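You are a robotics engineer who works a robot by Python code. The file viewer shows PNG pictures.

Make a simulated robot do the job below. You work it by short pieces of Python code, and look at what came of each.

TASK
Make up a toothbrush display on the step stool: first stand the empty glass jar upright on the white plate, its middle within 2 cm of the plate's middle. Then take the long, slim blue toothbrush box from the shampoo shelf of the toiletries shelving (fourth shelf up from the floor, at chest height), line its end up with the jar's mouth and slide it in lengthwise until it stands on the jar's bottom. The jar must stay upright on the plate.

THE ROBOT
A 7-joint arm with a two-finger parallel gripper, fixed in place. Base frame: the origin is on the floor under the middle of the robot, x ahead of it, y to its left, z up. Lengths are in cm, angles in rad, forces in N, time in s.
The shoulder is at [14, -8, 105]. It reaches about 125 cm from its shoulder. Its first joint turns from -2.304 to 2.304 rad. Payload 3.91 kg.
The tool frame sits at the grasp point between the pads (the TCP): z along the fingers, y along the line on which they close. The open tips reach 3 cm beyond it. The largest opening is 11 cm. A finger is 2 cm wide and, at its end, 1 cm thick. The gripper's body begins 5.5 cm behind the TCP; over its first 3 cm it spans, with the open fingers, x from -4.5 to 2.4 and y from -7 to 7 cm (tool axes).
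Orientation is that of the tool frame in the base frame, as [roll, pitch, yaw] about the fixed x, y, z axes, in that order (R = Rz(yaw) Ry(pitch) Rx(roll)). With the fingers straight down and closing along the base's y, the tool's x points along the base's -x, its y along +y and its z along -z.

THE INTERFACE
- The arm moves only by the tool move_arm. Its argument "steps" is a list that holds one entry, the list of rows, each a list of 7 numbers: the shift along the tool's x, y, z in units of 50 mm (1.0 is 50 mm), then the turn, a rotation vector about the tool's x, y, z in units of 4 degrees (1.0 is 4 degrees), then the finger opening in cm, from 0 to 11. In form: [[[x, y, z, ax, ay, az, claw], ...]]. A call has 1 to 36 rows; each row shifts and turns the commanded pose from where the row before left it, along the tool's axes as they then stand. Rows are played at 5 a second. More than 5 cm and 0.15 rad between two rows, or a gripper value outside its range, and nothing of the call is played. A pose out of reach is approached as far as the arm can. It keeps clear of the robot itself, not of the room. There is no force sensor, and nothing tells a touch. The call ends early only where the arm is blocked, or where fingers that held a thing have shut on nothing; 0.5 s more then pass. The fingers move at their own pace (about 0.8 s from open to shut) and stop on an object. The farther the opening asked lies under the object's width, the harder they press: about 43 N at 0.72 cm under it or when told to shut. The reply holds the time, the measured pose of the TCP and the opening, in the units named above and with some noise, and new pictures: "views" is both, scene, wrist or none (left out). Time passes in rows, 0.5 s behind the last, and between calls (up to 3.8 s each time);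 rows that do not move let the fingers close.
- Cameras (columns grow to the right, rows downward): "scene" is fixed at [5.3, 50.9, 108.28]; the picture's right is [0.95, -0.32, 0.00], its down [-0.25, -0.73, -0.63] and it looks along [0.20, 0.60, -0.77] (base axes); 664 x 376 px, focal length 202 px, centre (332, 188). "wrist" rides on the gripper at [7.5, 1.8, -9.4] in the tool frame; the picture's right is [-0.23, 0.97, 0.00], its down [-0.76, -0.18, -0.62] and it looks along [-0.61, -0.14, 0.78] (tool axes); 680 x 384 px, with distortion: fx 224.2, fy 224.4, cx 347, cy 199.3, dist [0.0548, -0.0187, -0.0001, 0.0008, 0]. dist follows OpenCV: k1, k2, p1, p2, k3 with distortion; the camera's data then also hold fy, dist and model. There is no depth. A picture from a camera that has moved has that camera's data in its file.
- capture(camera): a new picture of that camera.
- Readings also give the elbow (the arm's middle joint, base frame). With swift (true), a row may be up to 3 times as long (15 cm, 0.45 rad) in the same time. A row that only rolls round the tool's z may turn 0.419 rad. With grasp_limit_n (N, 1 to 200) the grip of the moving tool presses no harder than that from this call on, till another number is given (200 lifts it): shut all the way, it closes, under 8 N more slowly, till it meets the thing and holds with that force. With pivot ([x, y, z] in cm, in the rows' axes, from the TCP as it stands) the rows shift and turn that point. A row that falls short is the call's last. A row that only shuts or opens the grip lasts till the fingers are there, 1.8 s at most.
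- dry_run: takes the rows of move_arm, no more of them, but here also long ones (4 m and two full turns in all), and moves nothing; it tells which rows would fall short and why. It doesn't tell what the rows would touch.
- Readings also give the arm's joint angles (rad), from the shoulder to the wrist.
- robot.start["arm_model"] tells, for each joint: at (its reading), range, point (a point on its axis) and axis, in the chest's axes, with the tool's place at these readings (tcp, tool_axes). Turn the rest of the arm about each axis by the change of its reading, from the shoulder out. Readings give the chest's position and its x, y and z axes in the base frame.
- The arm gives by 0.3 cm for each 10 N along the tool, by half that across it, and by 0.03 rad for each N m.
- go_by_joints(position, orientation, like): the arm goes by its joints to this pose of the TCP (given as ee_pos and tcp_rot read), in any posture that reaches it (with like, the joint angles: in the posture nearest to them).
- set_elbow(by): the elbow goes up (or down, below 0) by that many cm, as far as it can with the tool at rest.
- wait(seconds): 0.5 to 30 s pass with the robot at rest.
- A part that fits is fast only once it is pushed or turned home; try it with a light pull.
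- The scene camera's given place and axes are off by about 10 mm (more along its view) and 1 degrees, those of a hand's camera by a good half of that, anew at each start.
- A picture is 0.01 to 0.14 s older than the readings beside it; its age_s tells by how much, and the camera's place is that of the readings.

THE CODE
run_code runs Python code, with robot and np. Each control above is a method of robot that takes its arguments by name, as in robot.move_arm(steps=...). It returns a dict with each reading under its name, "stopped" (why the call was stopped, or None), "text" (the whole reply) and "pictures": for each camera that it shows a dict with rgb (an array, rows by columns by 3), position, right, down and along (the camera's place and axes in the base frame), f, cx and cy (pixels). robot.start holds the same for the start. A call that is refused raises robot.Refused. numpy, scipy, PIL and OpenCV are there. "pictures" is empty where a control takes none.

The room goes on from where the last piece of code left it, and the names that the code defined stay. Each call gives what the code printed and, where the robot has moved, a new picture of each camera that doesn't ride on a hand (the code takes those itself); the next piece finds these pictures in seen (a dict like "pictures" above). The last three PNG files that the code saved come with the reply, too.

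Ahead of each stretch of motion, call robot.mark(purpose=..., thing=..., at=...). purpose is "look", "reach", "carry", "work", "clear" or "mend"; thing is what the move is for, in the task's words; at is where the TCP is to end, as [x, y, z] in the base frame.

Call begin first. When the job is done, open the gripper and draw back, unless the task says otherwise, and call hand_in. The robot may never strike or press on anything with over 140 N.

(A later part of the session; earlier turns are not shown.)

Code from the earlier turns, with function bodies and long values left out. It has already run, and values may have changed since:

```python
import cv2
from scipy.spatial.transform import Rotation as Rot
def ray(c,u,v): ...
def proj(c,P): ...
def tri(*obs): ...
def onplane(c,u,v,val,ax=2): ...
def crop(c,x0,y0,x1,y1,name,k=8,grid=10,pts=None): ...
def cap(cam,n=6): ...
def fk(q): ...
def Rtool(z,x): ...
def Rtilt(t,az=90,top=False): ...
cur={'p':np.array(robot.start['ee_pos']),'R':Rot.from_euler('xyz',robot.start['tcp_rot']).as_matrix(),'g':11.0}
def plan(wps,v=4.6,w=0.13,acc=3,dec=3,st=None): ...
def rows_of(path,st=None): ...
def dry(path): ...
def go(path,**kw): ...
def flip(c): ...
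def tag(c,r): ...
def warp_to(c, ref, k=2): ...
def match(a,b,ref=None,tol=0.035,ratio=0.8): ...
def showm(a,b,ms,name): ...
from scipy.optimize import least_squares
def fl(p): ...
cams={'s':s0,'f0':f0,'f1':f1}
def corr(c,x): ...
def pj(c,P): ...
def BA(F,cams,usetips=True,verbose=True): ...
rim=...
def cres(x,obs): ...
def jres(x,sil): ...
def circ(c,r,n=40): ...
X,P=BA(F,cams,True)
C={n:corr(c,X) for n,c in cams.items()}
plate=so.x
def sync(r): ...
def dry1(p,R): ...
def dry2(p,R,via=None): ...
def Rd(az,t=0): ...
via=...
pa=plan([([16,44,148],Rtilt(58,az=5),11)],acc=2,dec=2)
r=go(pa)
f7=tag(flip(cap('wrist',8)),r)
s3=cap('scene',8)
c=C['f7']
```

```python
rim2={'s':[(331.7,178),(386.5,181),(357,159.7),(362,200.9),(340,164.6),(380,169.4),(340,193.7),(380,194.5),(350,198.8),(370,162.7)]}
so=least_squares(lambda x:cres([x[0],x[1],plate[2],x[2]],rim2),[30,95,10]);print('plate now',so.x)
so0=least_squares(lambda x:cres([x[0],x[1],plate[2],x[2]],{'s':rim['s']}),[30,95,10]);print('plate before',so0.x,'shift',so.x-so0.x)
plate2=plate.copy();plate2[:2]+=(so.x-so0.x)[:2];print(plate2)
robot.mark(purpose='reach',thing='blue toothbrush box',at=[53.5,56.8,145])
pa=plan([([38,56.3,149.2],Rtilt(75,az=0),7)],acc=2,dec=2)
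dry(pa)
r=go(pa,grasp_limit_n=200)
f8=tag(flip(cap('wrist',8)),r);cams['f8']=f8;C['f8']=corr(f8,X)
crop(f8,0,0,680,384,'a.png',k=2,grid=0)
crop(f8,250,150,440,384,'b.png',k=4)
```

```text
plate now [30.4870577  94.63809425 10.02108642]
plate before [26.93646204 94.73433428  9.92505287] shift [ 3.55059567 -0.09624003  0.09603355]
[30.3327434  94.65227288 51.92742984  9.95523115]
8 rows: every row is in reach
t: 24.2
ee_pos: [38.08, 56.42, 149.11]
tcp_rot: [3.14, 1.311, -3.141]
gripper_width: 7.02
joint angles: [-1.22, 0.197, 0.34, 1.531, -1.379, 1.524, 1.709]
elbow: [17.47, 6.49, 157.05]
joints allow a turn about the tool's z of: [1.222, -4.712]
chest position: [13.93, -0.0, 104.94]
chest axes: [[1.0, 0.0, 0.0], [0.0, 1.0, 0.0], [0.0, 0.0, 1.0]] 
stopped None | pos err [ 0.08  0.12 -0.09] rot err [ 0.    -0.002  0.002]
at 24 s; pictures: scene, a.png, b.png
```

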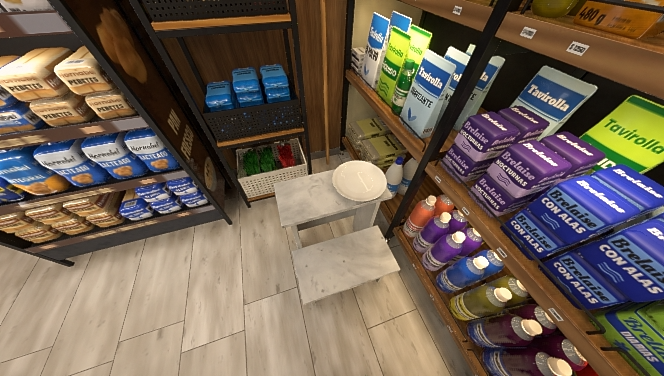

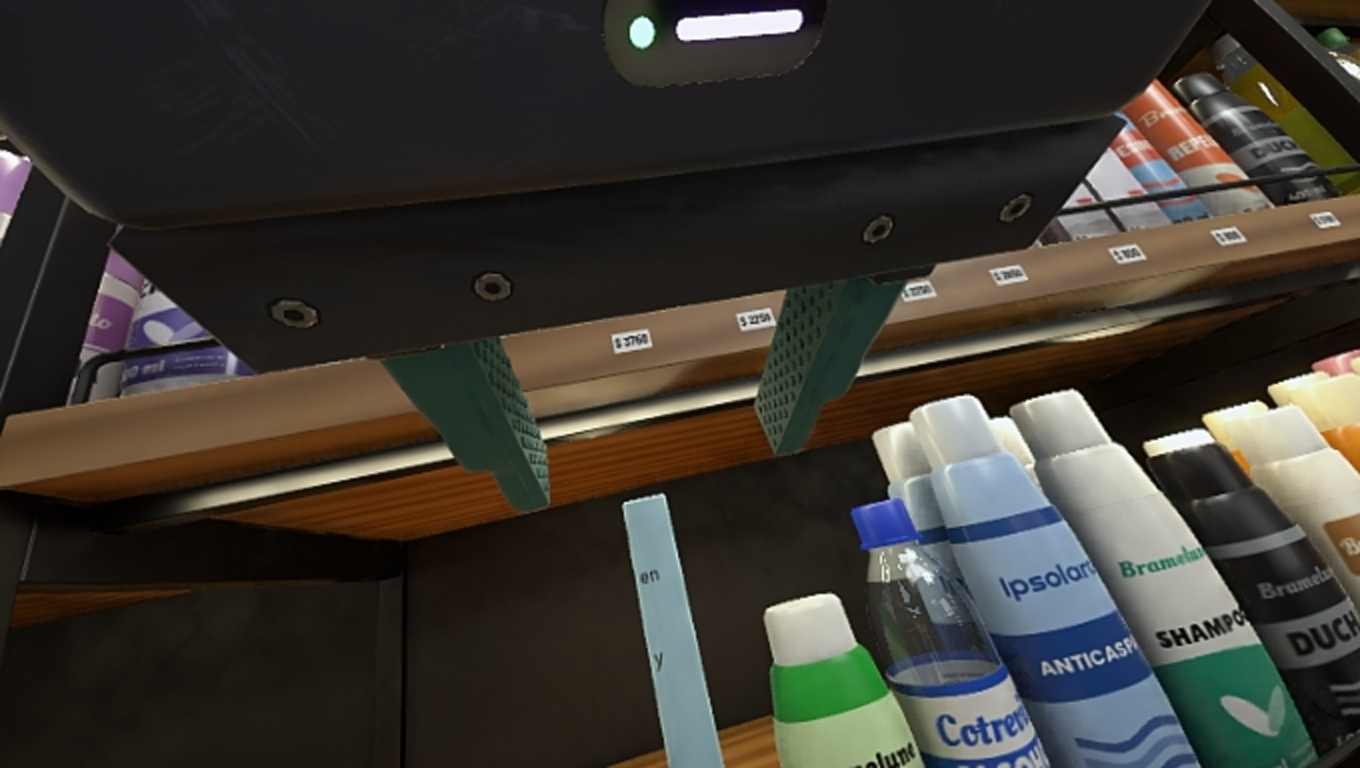

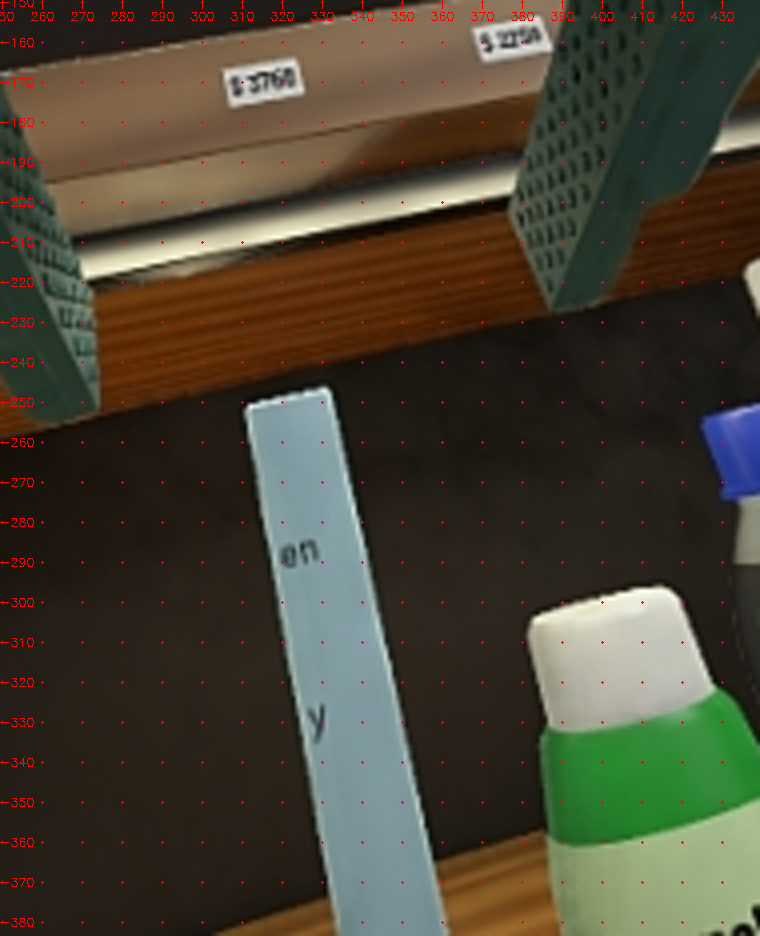

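```python
G={'topL':[('f7',258.3,215.5),('f8',310.7,250.8)],'topR':[('f7',269.8,214),('f8',332.2,246)],'en':[('f7',265.2,234.2),('f8',324.3,287.5)],'y':[('f7',266.7,251.7),('f8',328.8,329)],
'tag':[('f7',260.2,173.7),('f8',315.5,170)],'tag2':[('f7',297.3,166.7),('f8',377.5,159.3)],'cap':[('f7',306.5,238.3),('f8',400,298)]}
for k,o in G.items(): print(k,tri(*[(C[n],u,v) for n,u,v in o]))
m78=match(C['f7'],C['f8'],tol=.015);print(len(m78));print(np.array([m[2] for m in m78])[:40].round(1).tolist())
c=C['f7']
for xx in(51.5,52,52.5,53):
    print(xx,onplane(c,275.5,326.5,xx,0),onplane(c,288.2,323.7,xx,0),onplane(c,269.8,214,xx,0))
print('back top',onplane(c,275.8,213.2,55.7,1))
print('upper edge',onplane(C['f8'],320,184,49.4,0),'beam front',onplane(C['f8'],320,198,155,2),'beam back',onplane(C['f8'],320,213,57,0))
print('f7 beam',onplane(c,260,188,155,2),onplane(c,260,195,57,0))
```

```text
topL (array([ 52.09,  58.15, 148.64]), [np.float64(0.06), np.float64(0.06)])
topR (array([ 51.87,  55.78, 148.53]), [np.float64(0.01), np.float64(0.01)])
en (array([ 52.11,  57.44, 144.74]), [np.float64(0.08), np.float64(0.08)])
y (array([ 52.39,  57.76, 141.19]), [np.float64(0.08), np.float64(0.08)])
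tag (array([ 49.99,  55.88, 156.89]), [np.float64(0.08), np.float64(0.08)])
tag2 (array([ 50.16,  48.32, 156.93]), [np.float64(0.08), np.float64(0.08)])
cap (array([ 54.31,  49.54, 141.88]), [np.float64(0.05), np.float64(0.05)])
40
[[49.9, 55.8, 156.5], [83.6, 59.1, 128.5], [54.3, 51.8, 141.7], [54.4, 45.6, 139.0], [55.2, 44.7, 143.4], [53.4, 37.0, 150.4], [52.2, 36.0, 136.5], [53.6, 34.2, 142.8], [53.3, 34.3, 138.5], [50.4, 30.6, 157.0], [53.2, 33.3, 137.3], [53.2, 33.3, 136.3], [53.2, 33.7, 133.4], [53.1, 31.9, 139.4], [53.2, 31.4, 136.5], [52.7, 30.9, 136.1], [52.7, 29.9, 139.2], [52.6, 30.6, 136.1], [52.6, 29.1, 139.2], [53.8, 27.0, 146.1], [55.1, 27.3, 138.7], [55.1, 27.9, 135.3], [52.5, 29.3, 132.5], [52.4, 29.6, 131.3], [50.4, 22.4, 156.9], [50.4, 22.4, 156.1], [53.4, 25.8, 132.4], [52.9, 25.0, 134.3], [52.7, 24.6, 133.7], [52.7, 24.2, 134.7], [52.7, 24.2, 133.2], [52.5, 23.6, 133.9], [52.5, 23.3, 133.6], [52.4, 22.3, 134.4], [53.3, 20.0, 138.7], [73.0, 1.5, 146.1], [68.4, -5.4, 146.8], [72.3, -11.4, 146.9], [61.5, -3.7, 147.3], [62.3, -6.1, 148.6]]
51.5 [ 51.5   58.09 127.14] [ 51.5   55.63 127.08] [ 51.5   55.69 148.51]
52 [ 52.    58.23 126.92] [ 52.    55.75 126.86] [ 52.    55.81 148.52]
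52.5 [ 52.5   58.38 126.7 ] [ 52.5   55.87 126.65] [ 52.5   55.93 148.53]
53 [ 53.    58.52 126.48] [ 53.    55.99 126.43] [ 53.    56.05 148.54]
back top [ 57.25  55.7  148.52]
upper edge [ 49.4   55.84 154.9 ] beam front [ 54.17  55.78 155.  ] beam back [ 57.    55.99 153.85]
f7 beam [ 57.34  58.28 155.  ] [ 57.    58.46 153.35]
at 24 s; pictures: none, as the robot has not moved
```

```python
Rb=Rtilt(78,az=0);pb=np.array([54.5,56.95,145.1])
pa=plan([(pb-8*Rb[:,2],Rb,5.6),(pb,Rb,5.6)],v=3.2,acc=2,dec=3)
dry(pa)
r=go(pa+[(pb,Rb,5.6),(pb,Rb,0)])
f9=tag(flip(cap('wrist',4)),r)
crop(f9,0,0,680,384,'a.png',k=2,grid=0)
```

```text
8 rows: every row is in reach
t: 27.3
ee_pos: [54.57, 56.86, 144.95]
tcp_rot: [3.14, 1.361, 3.138]
gripper_width: 2.3
joint angles: [-1.105, 0.267, 0.201, 1.534, -1.473, 1.276, 1.747]
elbow: [21.73, 9.1, 155.81]
joints allow a turn about the tool's z of: [1.222, -4.712]
chest position: [13.93, -0.0, 104.94]
chest axes: [[1.0, 0.0, 0.0], [0.0, 1.0, 0.0], [0.0, 0.0, 1.0]] 
stopped None | pos err [ 0.07 -0.09 -0.15] rot err [ 0.     0.    -0.002]
at 27 s; pictures: scene, a.png
```

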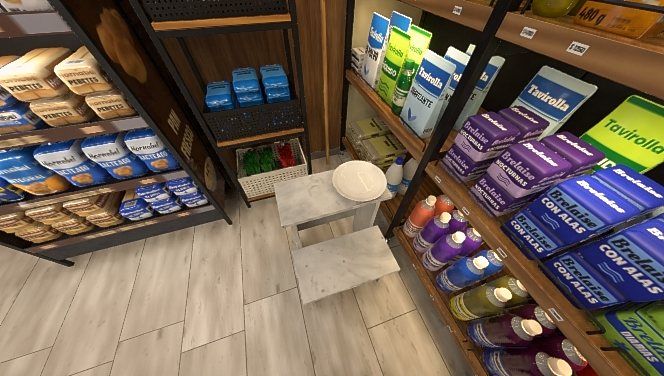

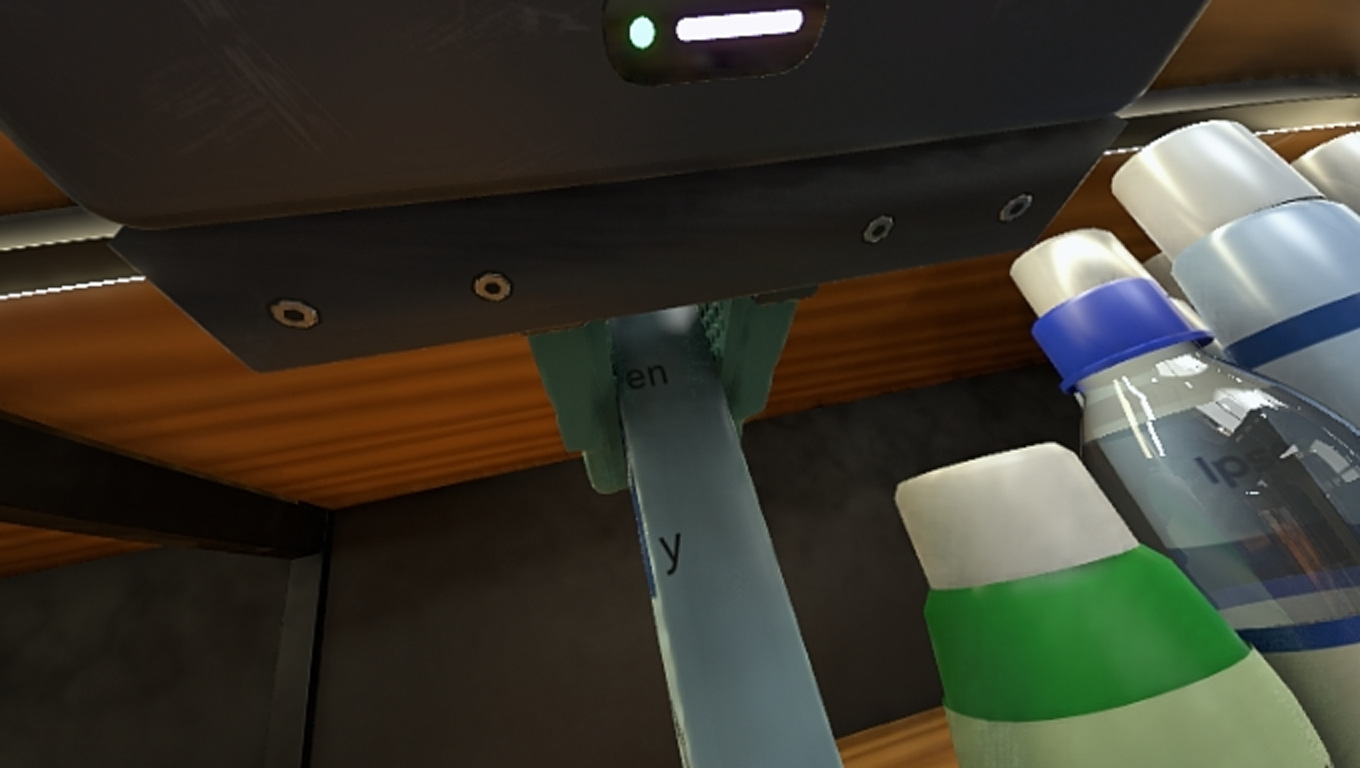

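```python
B=np.array([52.1,56.95,126.8])
def bp(dx,dz,th):
    Q=Rot.from_euler('y',-th,degrees=True).as_matrix();return (B+[dx,0,dz]+Q@(pb-B),Q@Rb,0)
robot.mark(purpose='mend',thing='blue toothbrush box',at=[11,93,68])
p1=plan([bp(0,1.3,3),bp(0,3.2,12),bp(-.3,5.0,20),bp(-3,5.8,21),bp(-9,5.8,20)],v=2.6,w=.08,acc=2,dec=0)
st={'p':p1[-1][0],'R':p1[-1][1],'g':0}
Rs_=Rtilt(78,az=122)
p2=plan([([23,66,138],Rtilt(90,az=35),0),([11,93,70.5],Rs_,0)],st=st,acc=0,dec=3,v=4.8,w=.14)
pa=p1+p2
corn=np.array([[x,y,z] for x in(52.1,57.2) for y in(55.8,58.2) for z in(126.8,148.6)]);cornT=(corn-pb)@Rb
for p,R,g in pa[:16]:
    c_=cornT@R.T+p;print(p.round(1),'botfront',c_[0][[0,2]].round(1),'topback',c_[5][[0,2]].round(1),'maxx',c_[:,0].max().round(1))
dry(pa)
```

```text
[ 54.1  57.  145.8] botfront [ 52.1 127.5] topback [ 56.7 149.4] maxx 57.2
[ 53.1  57.  146.9] botfront [ 52.1 128.5] topback [ 55.5 150.6] maxx 57.2
[ 51.6  57.  147.9] botfront [ 52.1 129.4] topback [ 53.8 151.7] maxx 57.1
[ 50.3  57.  148.6] botfront [ 52.1 130.3] topback [ 52.1 152.6] maxx 57.1
[ 48.9  57.  149.4] botfront [ 52.2 131.2] topback [ 50.4 153.5] maxx 57.1
[ 46.7  57.  150.2] botfront [ 50.9 132.2] topback [ 47.9 154.4] maxx 55.7
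[ 44.2  57.  150.6] botfront [ 48.5 132.6] topback [ 45.4 154.8] maxx 53.2
[ 41.6  57.  150.6] botfront [ 45.8 132.6] topback [ 42.9 154.8] maxx 50.6
[ 39.1  57.  150.6] botfront [ 43.1 132.6] topback [ 40.4 154.8] maxx 47.9
[ 35.3  58.8 148.4] botfront [ 38.9 130.3] topback [ 36.9 152.6] maxx 43.7
[ 31.5  60.5 146.2] botfront [ 34.7 128. ] topback [ 33.3 150.3] maxx 39.5
[ 27.9  62.4 143.7] botfront [ 30.7 125.4] topback [ 29.9 147.8] maxx 35.3
[ 24.8  64.3 140.7] botfront [ 27.  122.4] topback [ 26.9 144.8] maxx 31.4
[ 22.7  66.4 137.4] botfront [ 24.5 118.9] topback [ 25.  141.3] maxx 28.5
[ 21.1  68.5 133.5] botfront [ 22.5 115.1] topback [ 23.4 137.5] maxx 26.1
[ 19.6  70.6 129.6] botfront [ 20.8 111.1] topback [ 21.9 133.4] maxx 23.9
31 rows: would fall short: row 22, 23, 24, 25, 26, 27, 28, 29, 30, 31 (row 22: joint 5 at its end (1 is at the shoulder); short by 3.0 cm and 0.052 rad; another posture of the arm reaches the last pose)
at 27 s; pictures: scene
```

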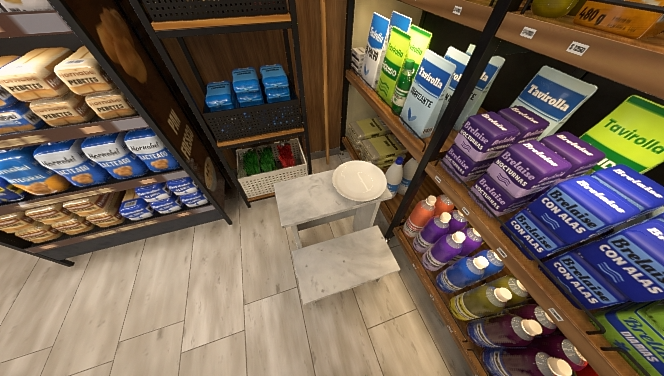

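```python
AZ=40;Rs_=Rtilt(78,az=AZ);ps=np.array([11,93,68.0])
p1=plan([bp(0,1.2,3),bp(0,3.0,13),bp(-.3,4.8,22),bp(-3,5.6,23),bp(-9,5.6,22)],v=2.6,w=.08,acc=2,dec=0)
st={'p':p1[-1][0],'R':p1[-1][1],'g':0}
p2=plan([([24,66,139],Rtilt(90,az=15),0),(ps+[0,0,2.5],Rs_,0)],st=st,acc=0,dec=3,v=4.8,w=.14)
pa=p1+p2
t=robot.dry_run(steps=[rows_of(pa+[(ps,Rs_,0),(ps+[0,0,1.5],Rtilt(0,AZ),0)])])['text'];print(len(pa),t)
if t.startswith('every'):
    r=go(pa)
    f10=tag(flip(cap('wrist',4)),r)
    crop(f10,0,0,680,384,'a.png',k=2,grid=0)
```

```text
32 every row is in reach
t: 34.2
ee_pos: [11.02, 92.67, 70.51]
tcp_rot: [-3.131, 1.366, -2.431]
gripper_width: 2.24
joint angles: [-1.63, 1.417, 0.293, 1.042, -2.061, 1.246, 2.384]
elbow: [9.26, 46.12, 108.9]
joints allow a turn about the tool's z of: [0.698, -5.411]
chest position: [13.93, 0.01, 104.94]
chest axes: [[1.0, 0.0, 0.0], [0.0, 1.0, -0.0001], [0.0, 0.0001, 1.0]] 
stopped None | pos err [ 0.02 -0.33  0.01] rot err [ 0.001 -0.005  0.002]
at 34 s; pictures: scene, a.png
```

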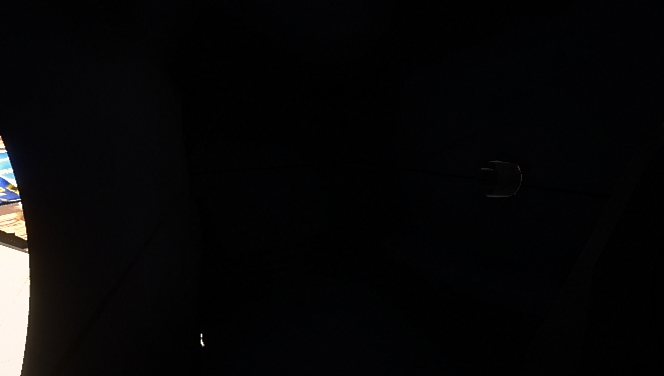

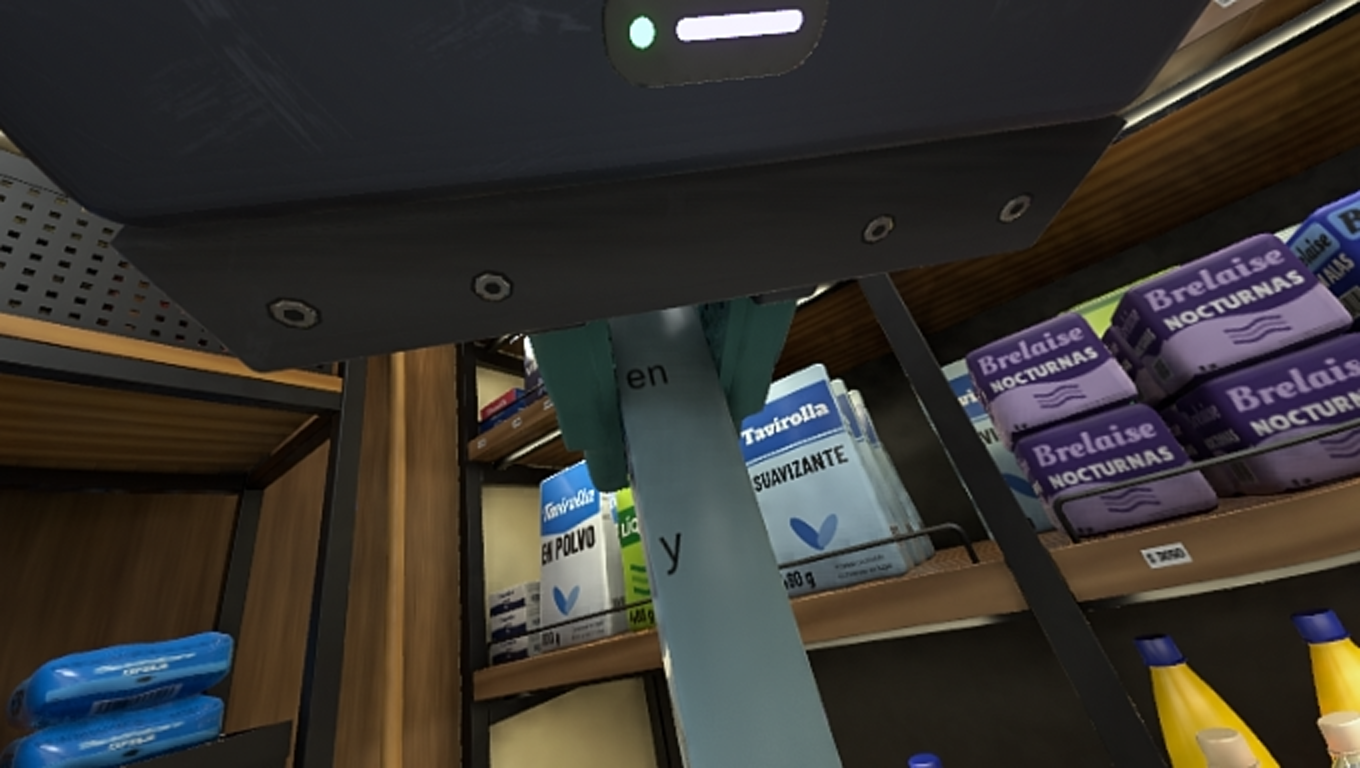

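```python
pd=np.array([11,93,67.95])
p1=plan([(pd,Rs_,0)],v=1.2,acc=0,dec=2)
st={'p':pd,'R':Rs_,'g':4.8}
p2=plan([(pd+[0,0,1.6],Rtilt(0,AZ),4.8)],st=st,w=.12,acc=2,dec=2)
pa=p1+[(pd,Rs_,0),(pd,Rs_,4.8)]+p2
r=go(pa)
f11=tag(flip(cap('wrist',6)),r);c=corr(f11,X)
cw=cornT@Rs_.T+pd
crop(f11,0,0,680,384,'a.png',k=2,grid=0,pts=pj(c,cw))
```

```text
t: 39.2
ee_pos: [11.08, 92.81, 69.48]
tcp_rot: [-3.14, -0.003, -2.443]
gripper_width: 4.82
joint angles: [-1.356, 1.562, 0.99, 0.6, -1.066, 1.265, 1.176]
elbow: [21.66, 45.73, 103.13]
joints allow a turn about the tool's z of: [1.92, -4.189]
chest position: [13.93, 0.01, 104.94]
chest axes: [[1.0, 0.0, 0.0], [0.0, 1.0, -0.0001], [0.0, 0.0001, 1.0]] 
stopped None | pos err [ 0.08 -0.19 -0.07] rot err [-0.003  0.001  0.   ]
at 39 s; pictures: scene, a.png
```

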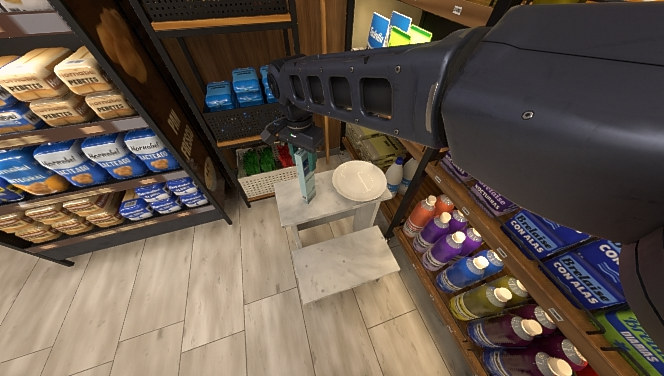

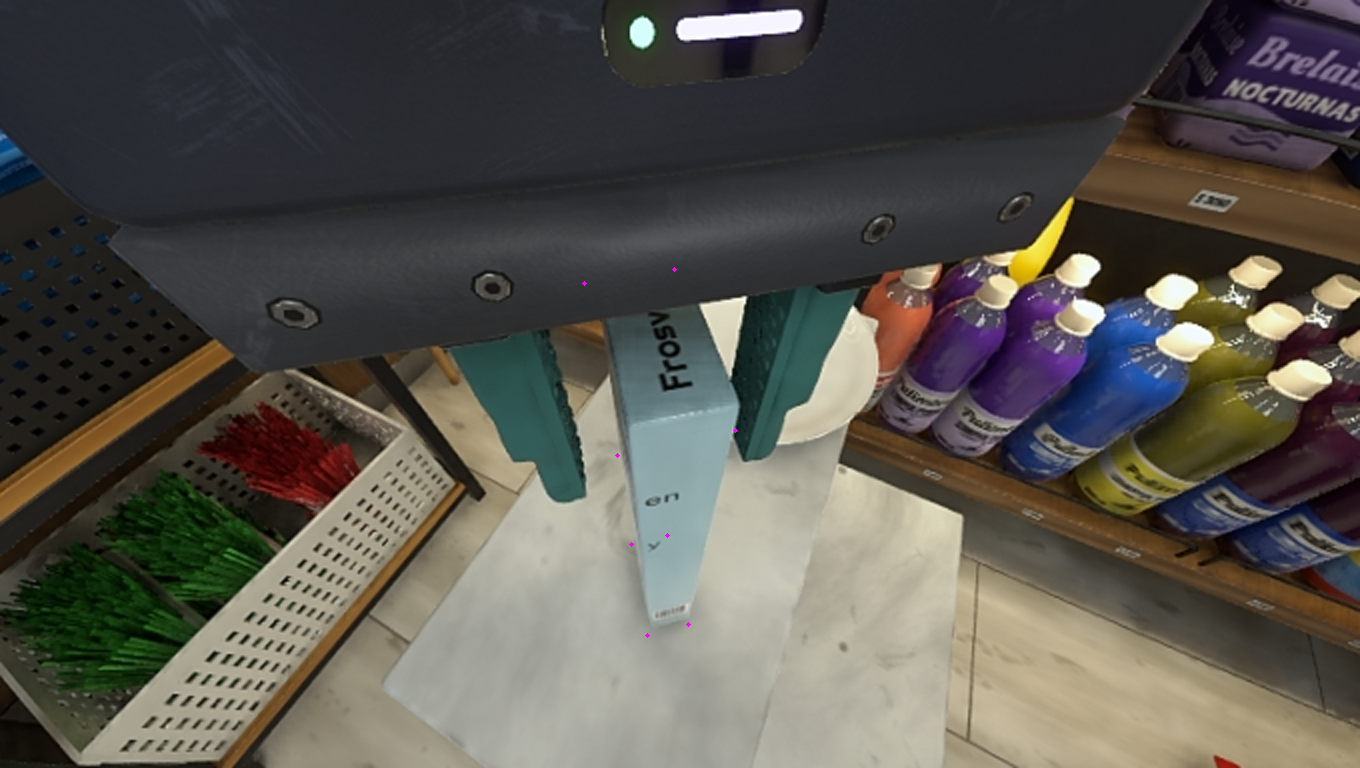

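```python
TIP=np.array([-0.6,0,19.65])
def tp(tip,R,g=0): return (np.array(tip,float)-R@TIP,R,g)
pc=cur['p'].copy();Rc=cur['R']
e=tp([3,36,9],Rtilt(-18,131))
robot.mark(purpose='mend',thing='empty glass jar',at=list(e[0]))
st={'p':pc,'R':Rc,'g':0}
p2=plan([(pc+[0,-1.5,4],Rc,0),([8,76,72],Rtilt(0,65),0),([3,55,56],Rtilt(-6,100),0),e],st=st,acc=2,dec=3)
pa=[(pc,Rc,0)]+p2
for p,R,g in pa: print((p+R@TIP).round(0),end=' ')
t=robot.dry_run(steps=[rows_of(pa+[tp([8,29.7,2.2],Rtilt(-27,131)),tp([20,37,2],Rtilt(-12,100)),tp([34,38,2],Rtilt(-8,90))])])['text'];print(len(pa),t)
if t.startswith('every'):
    r=go(pa)
    f12=tag(flip(cap('wrist',8)),r)
    crop(f12,0,0,680,384,'a.png',k=2,grid=0)
```

```text
[11. 93. 50.] [11. 93. 51.] [11. 92. 54.] [11. 88. 54.] [10. 83. 53.] [ 9. 79. 53.] [ 8. 76. 52.] [ 7. 72. 51.] [ 6. 68. 49.] [ 5. 65. 46.] [ 5. 61. 43.] [ 4. 58. 40.] [ 3. 54. 37.] [ 3. 51. 34.] [ 3. 48. 30.] [ 3. 45. 27.] [ 3. 43. 23.] [ 3. 40. 19.] [ 3. 38. 15.] [ 3. 37. 12.] [ 3. 36. 10.] [ 3. 36.  9.] 22 every row is in reach
t: 44.5
ee_pos: [-0.55, 39.97, 27.66]
tcp_rot: [3.138, -0.317, -0.85]
gripper_width: 2.2
joint angles: [-1.306, 1.831, 0.627, 1.552, -1.655, 0.888, 0.668]
elbow: [25.07, 41.88, 87.55]
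joints allow a turn about the tool's z of: [1.92, -3.665]
chest position: [13.93, 0.01, 104.94]
chest axes: [[1.0, 0.0001, 0.0], [-0.0001, 1.0, 0.0], [0.0, 0.0, 1.0]] 
stopped None | pos err [ 0.06 -0.18 -0.21] rot err [-0.004  0.001  0.004]
at 44 s; pictures: scene, a.png
```

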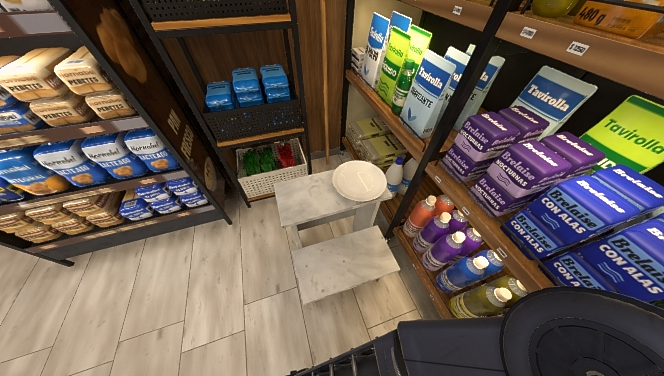

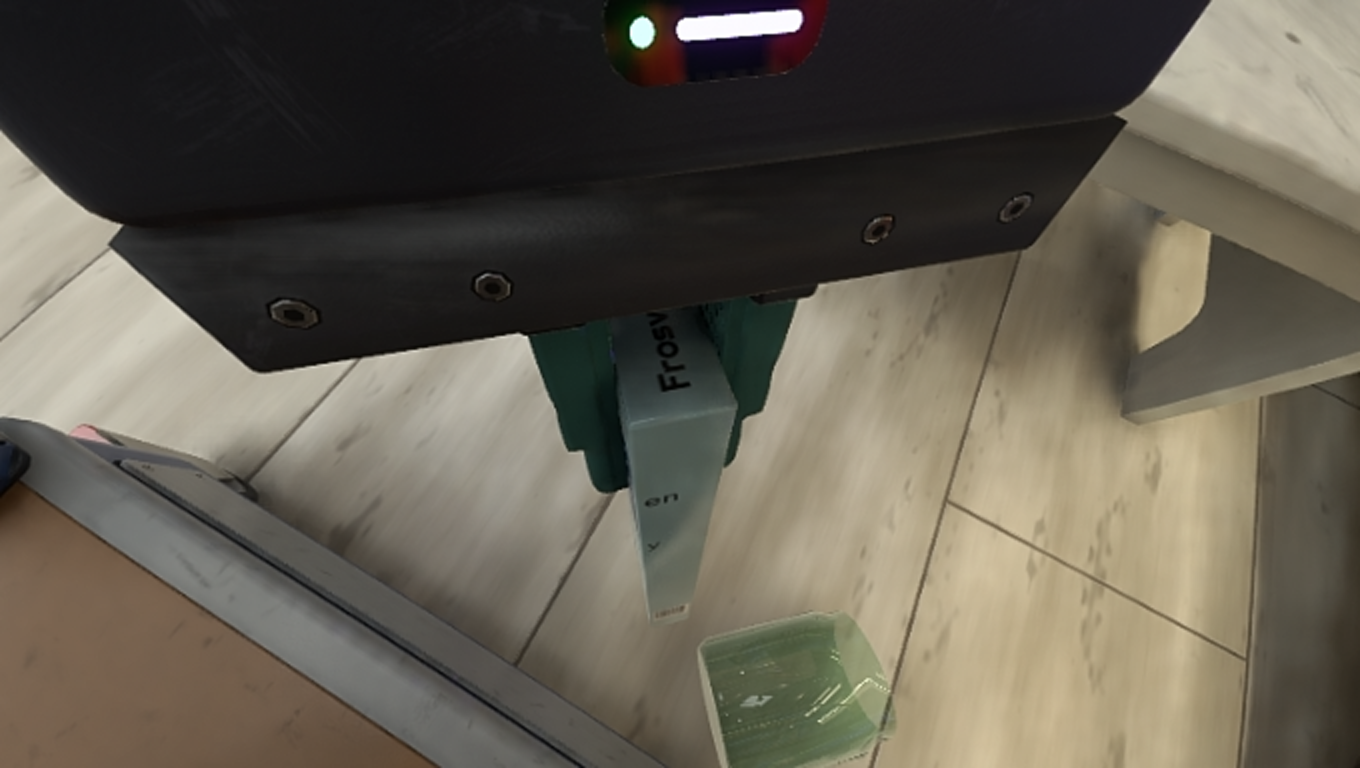

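```python
def jarpts(x,y,h,n=28,prof=((0.1,3.95),(8.3,3.95),(10.5,3.4))):
    a=np.radians(h);d=np.array([np.cos(a),np.sin(a),0]);e1=np.array([-d[1],d[0],0]);t=np.linspace(0,2*np.pi,n,endpoint=False)
    return np.concatenate([np.array([x,y,3.95])+s*d+r*(np.cos(t)[:,None]*e1+np.sin(t)[:,None]*[0,0,1]) for s,r in prof])
def fitjar(c,pix,x0):
    def res(x):
        h=cv2.convexHull((pj(c,jarpts(*x,n=90))).astype('f4'))
        return [cv2.pointPolygonTest(h,(float(u),float(v)),True) for u,v in pix]
    so=least_squares(res,x0,diff_step=None,jac=lambda x:np.array([(np.array(res(x+e))-np.array(res(x-e)))/(2*e.sum()) for e in np.diag([.05,.05,.3])]).T)
    print('jar base',so.x.round(2),'res',so.fun.round(1));return so.x
c=corr(f12,X);cams['f12']=f12;C['f12']=c
jp=fitjar(c,[(349,325),(351.5,345),(358,372),(370,315),(400,307.5),(418,305.5),(436,325),(445,350),(447,366),(430,379)],[10,30.1,41])
crop(f12,280,280,470,384,'a.png',k=6,pts=pj(c,jarpts(*jp)))
for p in[(258,332),(330,380)]: print('frame lower edge',[onplane(c,*p,z).tolist() for z in(11,12,13)])
print('floor joint',tri((c,473.5,250.5),(C['s'],367.3,328.5),(C['f6'],376,253.5)))
# box corners in the tool frame
for p,z in[((326,312),19.65),((343.5,309),19.65),((315.5,212),-2.15),((368,201),-2.15)]:
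    o,d=ray(c,*p);o=f12['tR'].T@(o-f12['tp']);d=f12['tR'].T@d;print((o+d*(z-o[2])/d[2]).round(2))
```

```text
jar base [10.3  29.93 41.17] res [ 1.   0.1  0.4  0.   0.8 -0.7  0.3  1.2  0.   0.1]
frame lower edge [[-1.67, 28.52, 11.0], [-1.59, 28.8, 12.0], [-1.51, 29.09, 13.0]]
frame lower edge [[6.85, 28.47, 11.0], [6.62, 28.76, 12.0], [6.4, 29.05, 13.0]]
floor joint (array([23.07, 52.76, -0.8 ]), [np.float64(0.38), np.float64(0.98), np.float64(0.65)])
[ 2.01  1.12 19.65]
[ 2.19 -0.9  19.65]
[ 2.03  1.09 -2.15]
[ 2.02 -1.09 -2.15]
at 44 s; pictures: a.png
```

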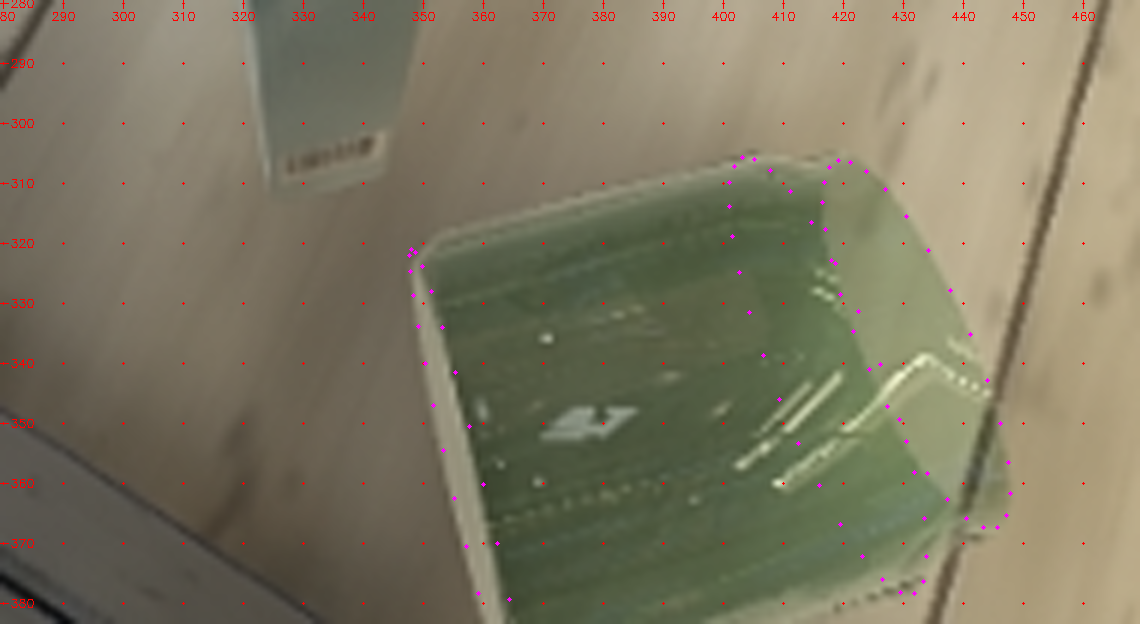

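```python
TIP=np.array([-0.5,0,19.65])
def push_pose(x,y,h,tilt,gap=0,lat=0,z=2.6):
    a=np.radians(h);d=np.array([np.cos(a),np.sin(a),0]);e1=np.array([-d[1],d[0],0])
    return tp(np.array([x,y,z])-(1.15+gap)*d+(lat-(4-z)*np.tan(np.radians(tilt)))*e1,Rtilt(-tilt,h+90))
def arc(x,y,h0,h1,Rr):
    a0,a1=np.radians([h0,h1]);return x+Rr*(np.sin(a0)-np.sin(a1)),y+Rr*(np.cos(a1)-np.cos(a0)),h1
def chain(*segs):
    out=[];st=dict(cur)
    for wps,kw in segs:
        p=plan(wps,st=st,**kw);out+=p;st={'p':p[-1][0],'R':p[-1][1],'g':p[-1][2]}
    return out
boxT=np.array([[x,y,z] for x in(-3,2.05) for y in(-1.2,1.2) for z in np.linspace(-2.15,19.65,45)])
def boxclear(pa):
    m=99;zm=99
    for p,R,g in pa:
        w=boxT@R.T+p;k=(w[:,2]>11.3)&(w[:,2]<23);zm=min(zm,w[:,2].min())
        if k.any(): m=min(m,(np.abs(w[k,:2]).max(1)-29).min())
    print('box-cart clearance',round(m,2),'lowest',round(zm,2))
pa=chain(([push_pose(*jp,33,gap=.9,lat=.7)],dict(v=2.4,w=.08,acc=1,dec=2)),
 ([push_pose(*jp,32,lat=.5),push_pose(*arc(*jp,31,25),26,lat=.5),push_pose(*arc(*jp,20,25),20,lat=.5)],dict(v=1.5,w=.05,acc=1,dec=2)))
boxclear(pa);dry(pa)
```

```text
box-cart clearance 0.68 lowest 1.24
18 rows: every row is in reach
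at 44 s; pictures: scene
```

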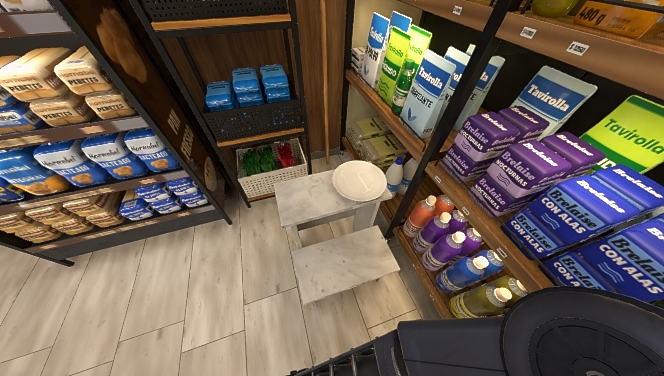

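```python
robot.mark(purpose='mend',thing='empty glass jar',at=list(pa[-1][0]))
r=go(pa)
f13=tag(flip(cap('wrist',6)),r);c=corr(f13,X)
print(arc(*jp,20,25))
crop(f13,0,0,680,384,'a.png',k=2,grid=0,pts=pj(c,jarpts(*arc(*jp,20,25))))
crop(f13,300,230,480,384,'b.png',k=6)
```

```text
t: 50.1
ee_pos: [15.08, 39.8, 21.29]
tcp_rot: [-3.139, -0.351, -1.217]
gripper_width: 2.19
joint angles: [-1.499, 1.761, 0.101, 1.431, -0.749, 0.361, 0.326]
elbow: [16.9, 44.13, 90.68]
joints allow a turn about the tool's z of: [4.014, -3.665]
chest position: [13.93, 0.01, 104.94]
chest axes: [[1.0, 0.0001, 0.0], [-0.0001, 1.0, 0.0], [0.0, 0.0, 1.0]] 
stopped None | pos err [ 0.09 -0.27  0.05] rot err [-0.001 -0.003  0.006]
(np.float64(18.200704146410747), np.float64(34.6009049651132), 20)
at 50 s; pictures: scene, a.png, b.png
```

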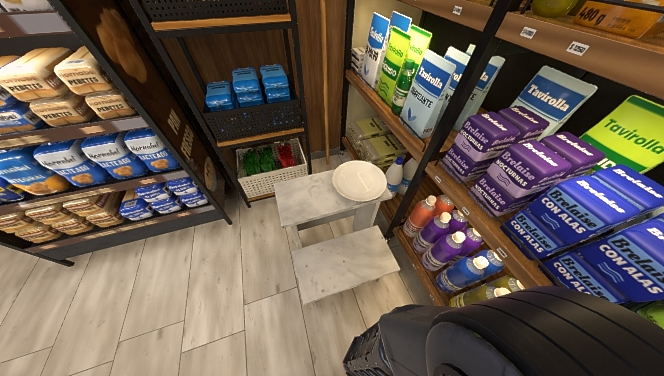

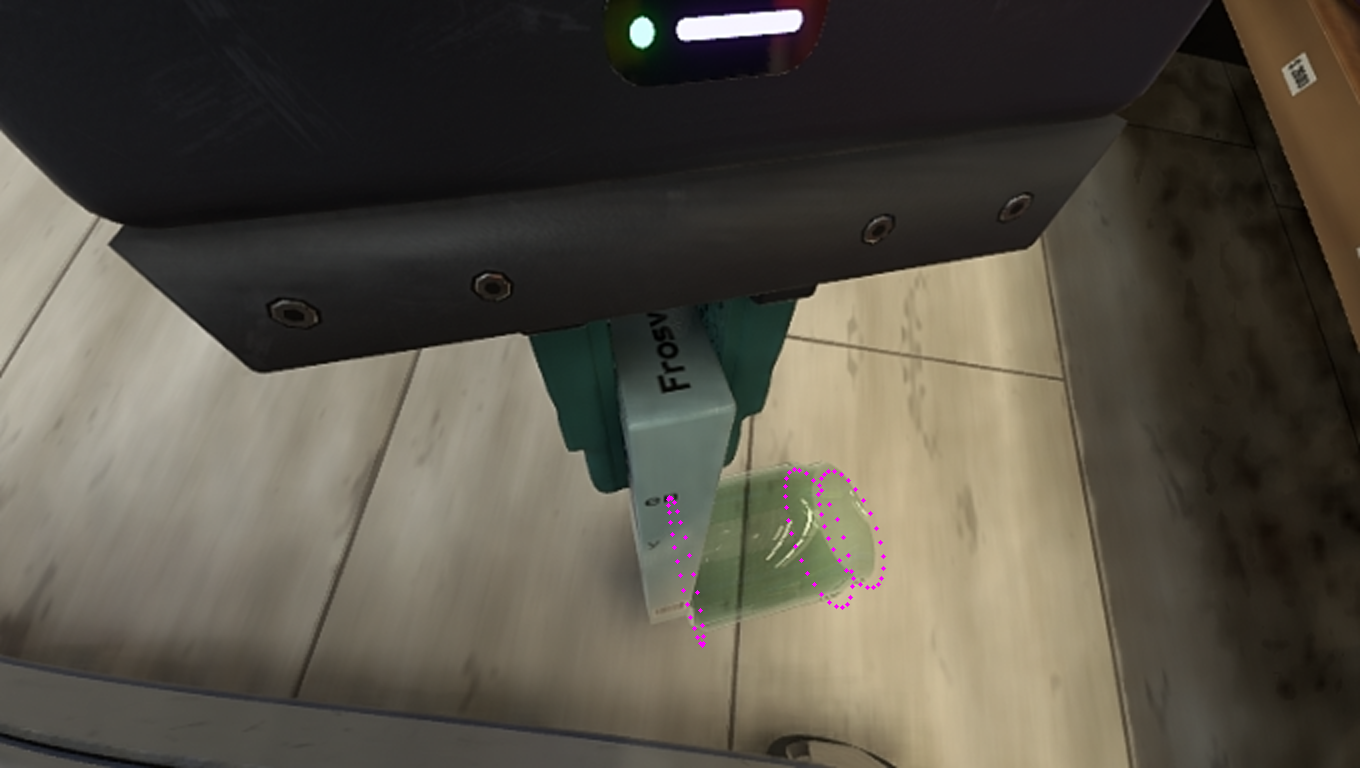

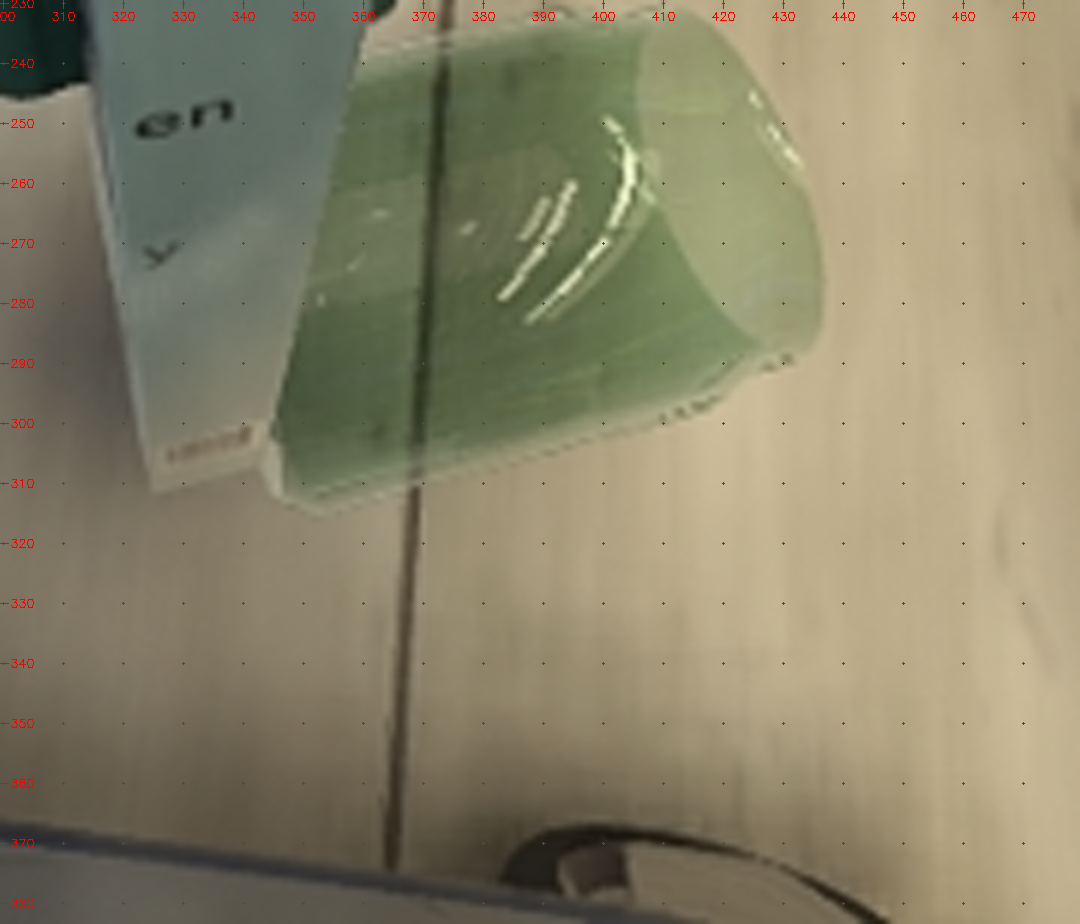

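```python
jp=fitjar(c,[(344.5,310),(360,314),(380,308.5),(400,302.5),(365,239),(385,234),(417,233.5),(429,250),(436.5,272),(434,287)],[18,35,20])
a1=arc(*jp,10,32);a2=arc(*jp,0,32);print(a1,a2)
pa=chain(([push_pose(*a1,16,lat=0),push_pose(*a2,14,lat=0),push_pose(34.8,a2[1],0,14,lat=0)],dict(v=1.7,w=.05,acc=1,dec=2)))
boxclear(pa);t=robot.dry_run(steps=[rows_of(pa)])['text'];print(t)
if t.startswith('every'):
    robot.mark(purpose='mend',thing='empty glass jar',at=list(pa[-1][0]))
    r=go(pa)
    f14=tag(flip(cap('wrist',6)),r);c=corr(f14,X)
    crop(f14,0,0,680,384,'a.png',k=2,grid=0,pts=pj(c,jarpts(34.5,a2[1],0)))
    crop(f14,300,220,480,384,'b.png',k=6)
```

```text
jar base [17.77 34.91 20.72] res [0.8 0.7 0.5 0.8 1.7 1.4 0.  0.5 0.1 0.4]
(np.float64(23.536976432542918), np.float64(36.49506196577421), 10) (np.float64(29.093718117884688), np.float64(36.98121386938356), 0)
box-cart clearance 5.43 lowest 1.77
every row is in reach
t: 53.2
ee_pos: [33.75, 40.71, 21.65]
tcp_rot: [-3.139, -0.248, -1.569]
gripper_width: 2.19
joint angles: [-1.145, 1.742, 0.082, 1.398, -0.696, 0.291, 0.262]
elbow: [35.52, 39.89, 91.31]
joints allow a turn about the tool's z of: [4.189, -3.665]
chest position: [13.93, 0.01, 104.94]
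chest axes: [[1.0, 0.0001, 0.0], [-0.0001, 1.0, -0.0001], [0.0, 0.0001, 1.0]] 
stopped None | pos err [ 0.1  -0.19 -0.14] rot err [-0.004 -0.003  0.002]
at 53 s; pictures: scene, a.png, b.png
```

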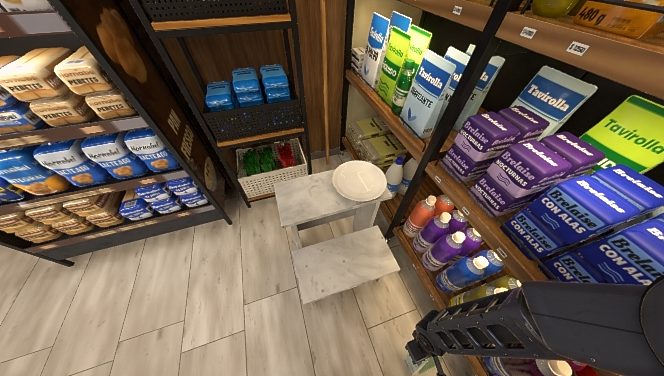

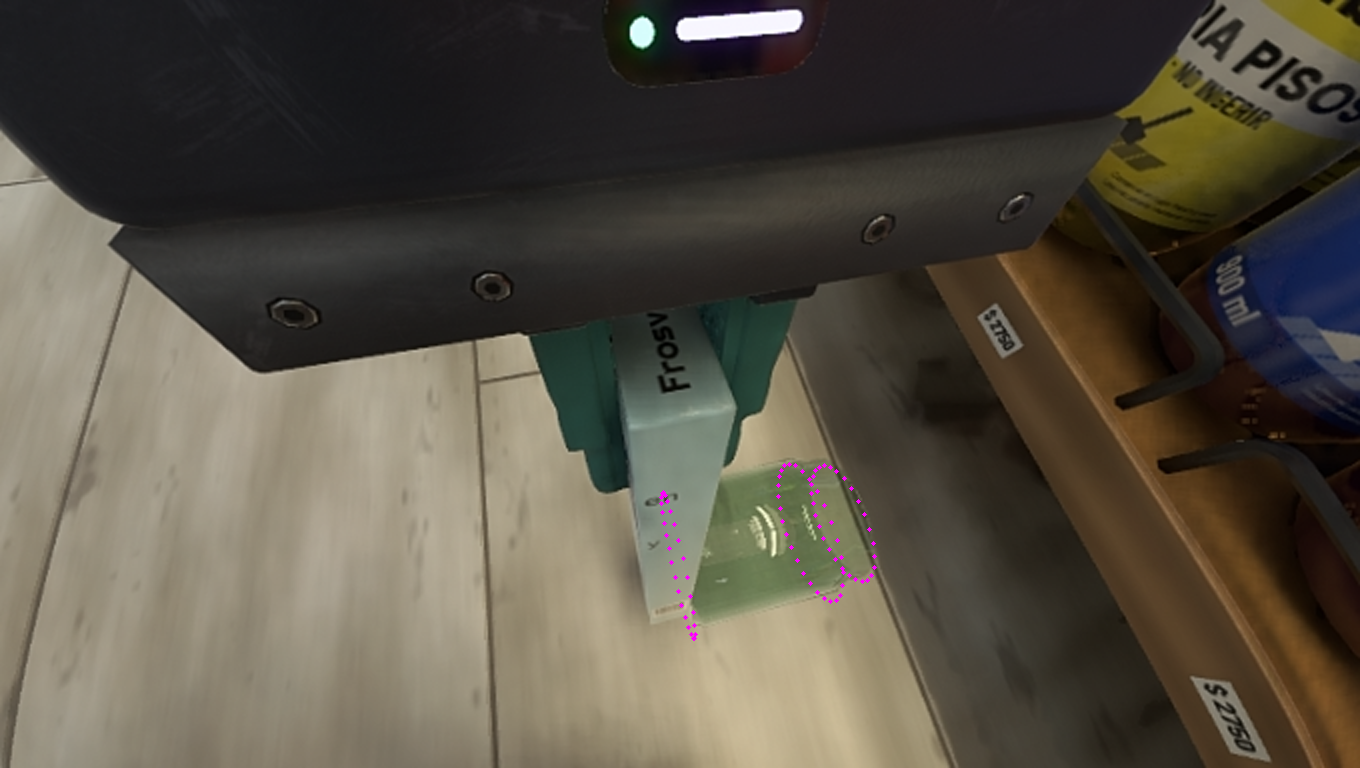

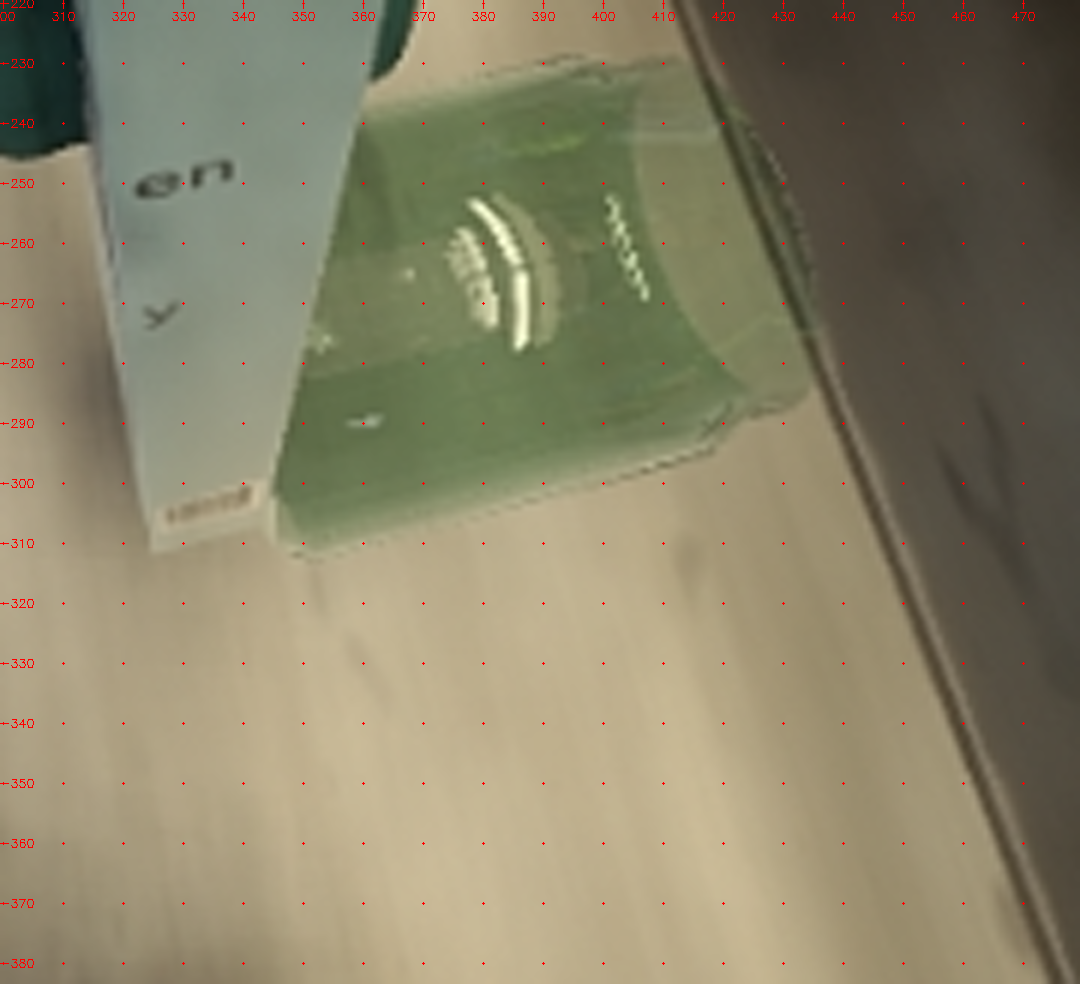

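```python
jp=fitjar(c,[(344.5,308),(360,310.7),(380,305.3),(400,299.5),(365,236.5),(385,231),(415,231.5),(428,248),(435,270),(433,286)],[34.5,37,0])
def aim(tip,wxy,az,g=0):
    tip=np.array(tip,float);d=tip[:2]-np.array(wxy);z=np.r_[d,-np.sqrt(40.15**2-d@d)];a=np.radians(az)
    return tp(tip,Rtool(z,[-np.cos(a),-np.sin(a),0]),g)
def jarclear(pa,jp):
    a=np.radians(jp[2]);d=np.array([np.cos(a),np.sin(a),0]);out=[]
    bx=np.array([[x,y,z] for x in np.linspace(-3,2.05,8) for y in(-1.2,0,1.2) for z in np.linspace(10,19.65,20)])
    for p,R,g in pa:
        w=bx@R.T+p-[jp[0],jp[1],3.95];s=w@d;rr=np.linalg.norm(w-s[:,None]*d,axis=1)-3.95;ss=np.maximum(-s,s-10.5)
        out.append(np.where((rr>0)&(ss>0),np.hypot(rr,ss),np.maximum(rr,ss)).min())
    print('box-jar',np.round(out,1))
pa=chain(([aim([32.3,39.5,3],[33,45],85),aim([32.6,44.8,3],[33,46],52),aim([36.8,45.4,2.5],[35,46],18),aim([39.2,43.2,2.2],[37,44],0)],dict(v=2.6,w=.135,acc=1,dec=1)),
 ([aim([39.2,32,2.2],[38,38],0)],dict(v=1.3,w=.03,acc=1,dec=0)))
boxclear(pa);jarclear(pa,jp);t=robot.dry_run(steps=[rows_of(pa)])['text'];print(len(pa),t)
print([round((p+R@TIP)[1],1) for p,R,g in pa])
```

```text
jar base [34.56 37.37 -0.14] res [ 1.5  0.5  0.5  1.   1.6  0.5  0.7  0.6  0.6 -0.4]
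box-cart clearance 6.96 lowest 1.94
box-jar [ 0.4  1.   1.4  1.8  2.2  2.5  2.5  2.4  2.2  2.   2.2  1.9  1.2  0.7 -0.  -1.5 -2.9 -3.5 -3.4 -3.  -1.5 -0.1]
22 every row is in reach
[np.float64(38.0), np.float64(40.5), np.float64(42.4), np.float64(43.6), np.float64(44.4), np.float64(44.7), np.float64(44.9), np.float64(45.1), np.float64(45.3), np.float64(45.4), np.float64(45.4), np.float64(44.9), np.float64(43.8), np.float64(43.2), np.float64(42.5), np.float64(41.0), np.float64(39.5), np.float64(38.0), np.float64(36.5), np.float64(35.0), np.float64(33.5), np.float64(32.0)]
at 53 s; pictures: scene
```

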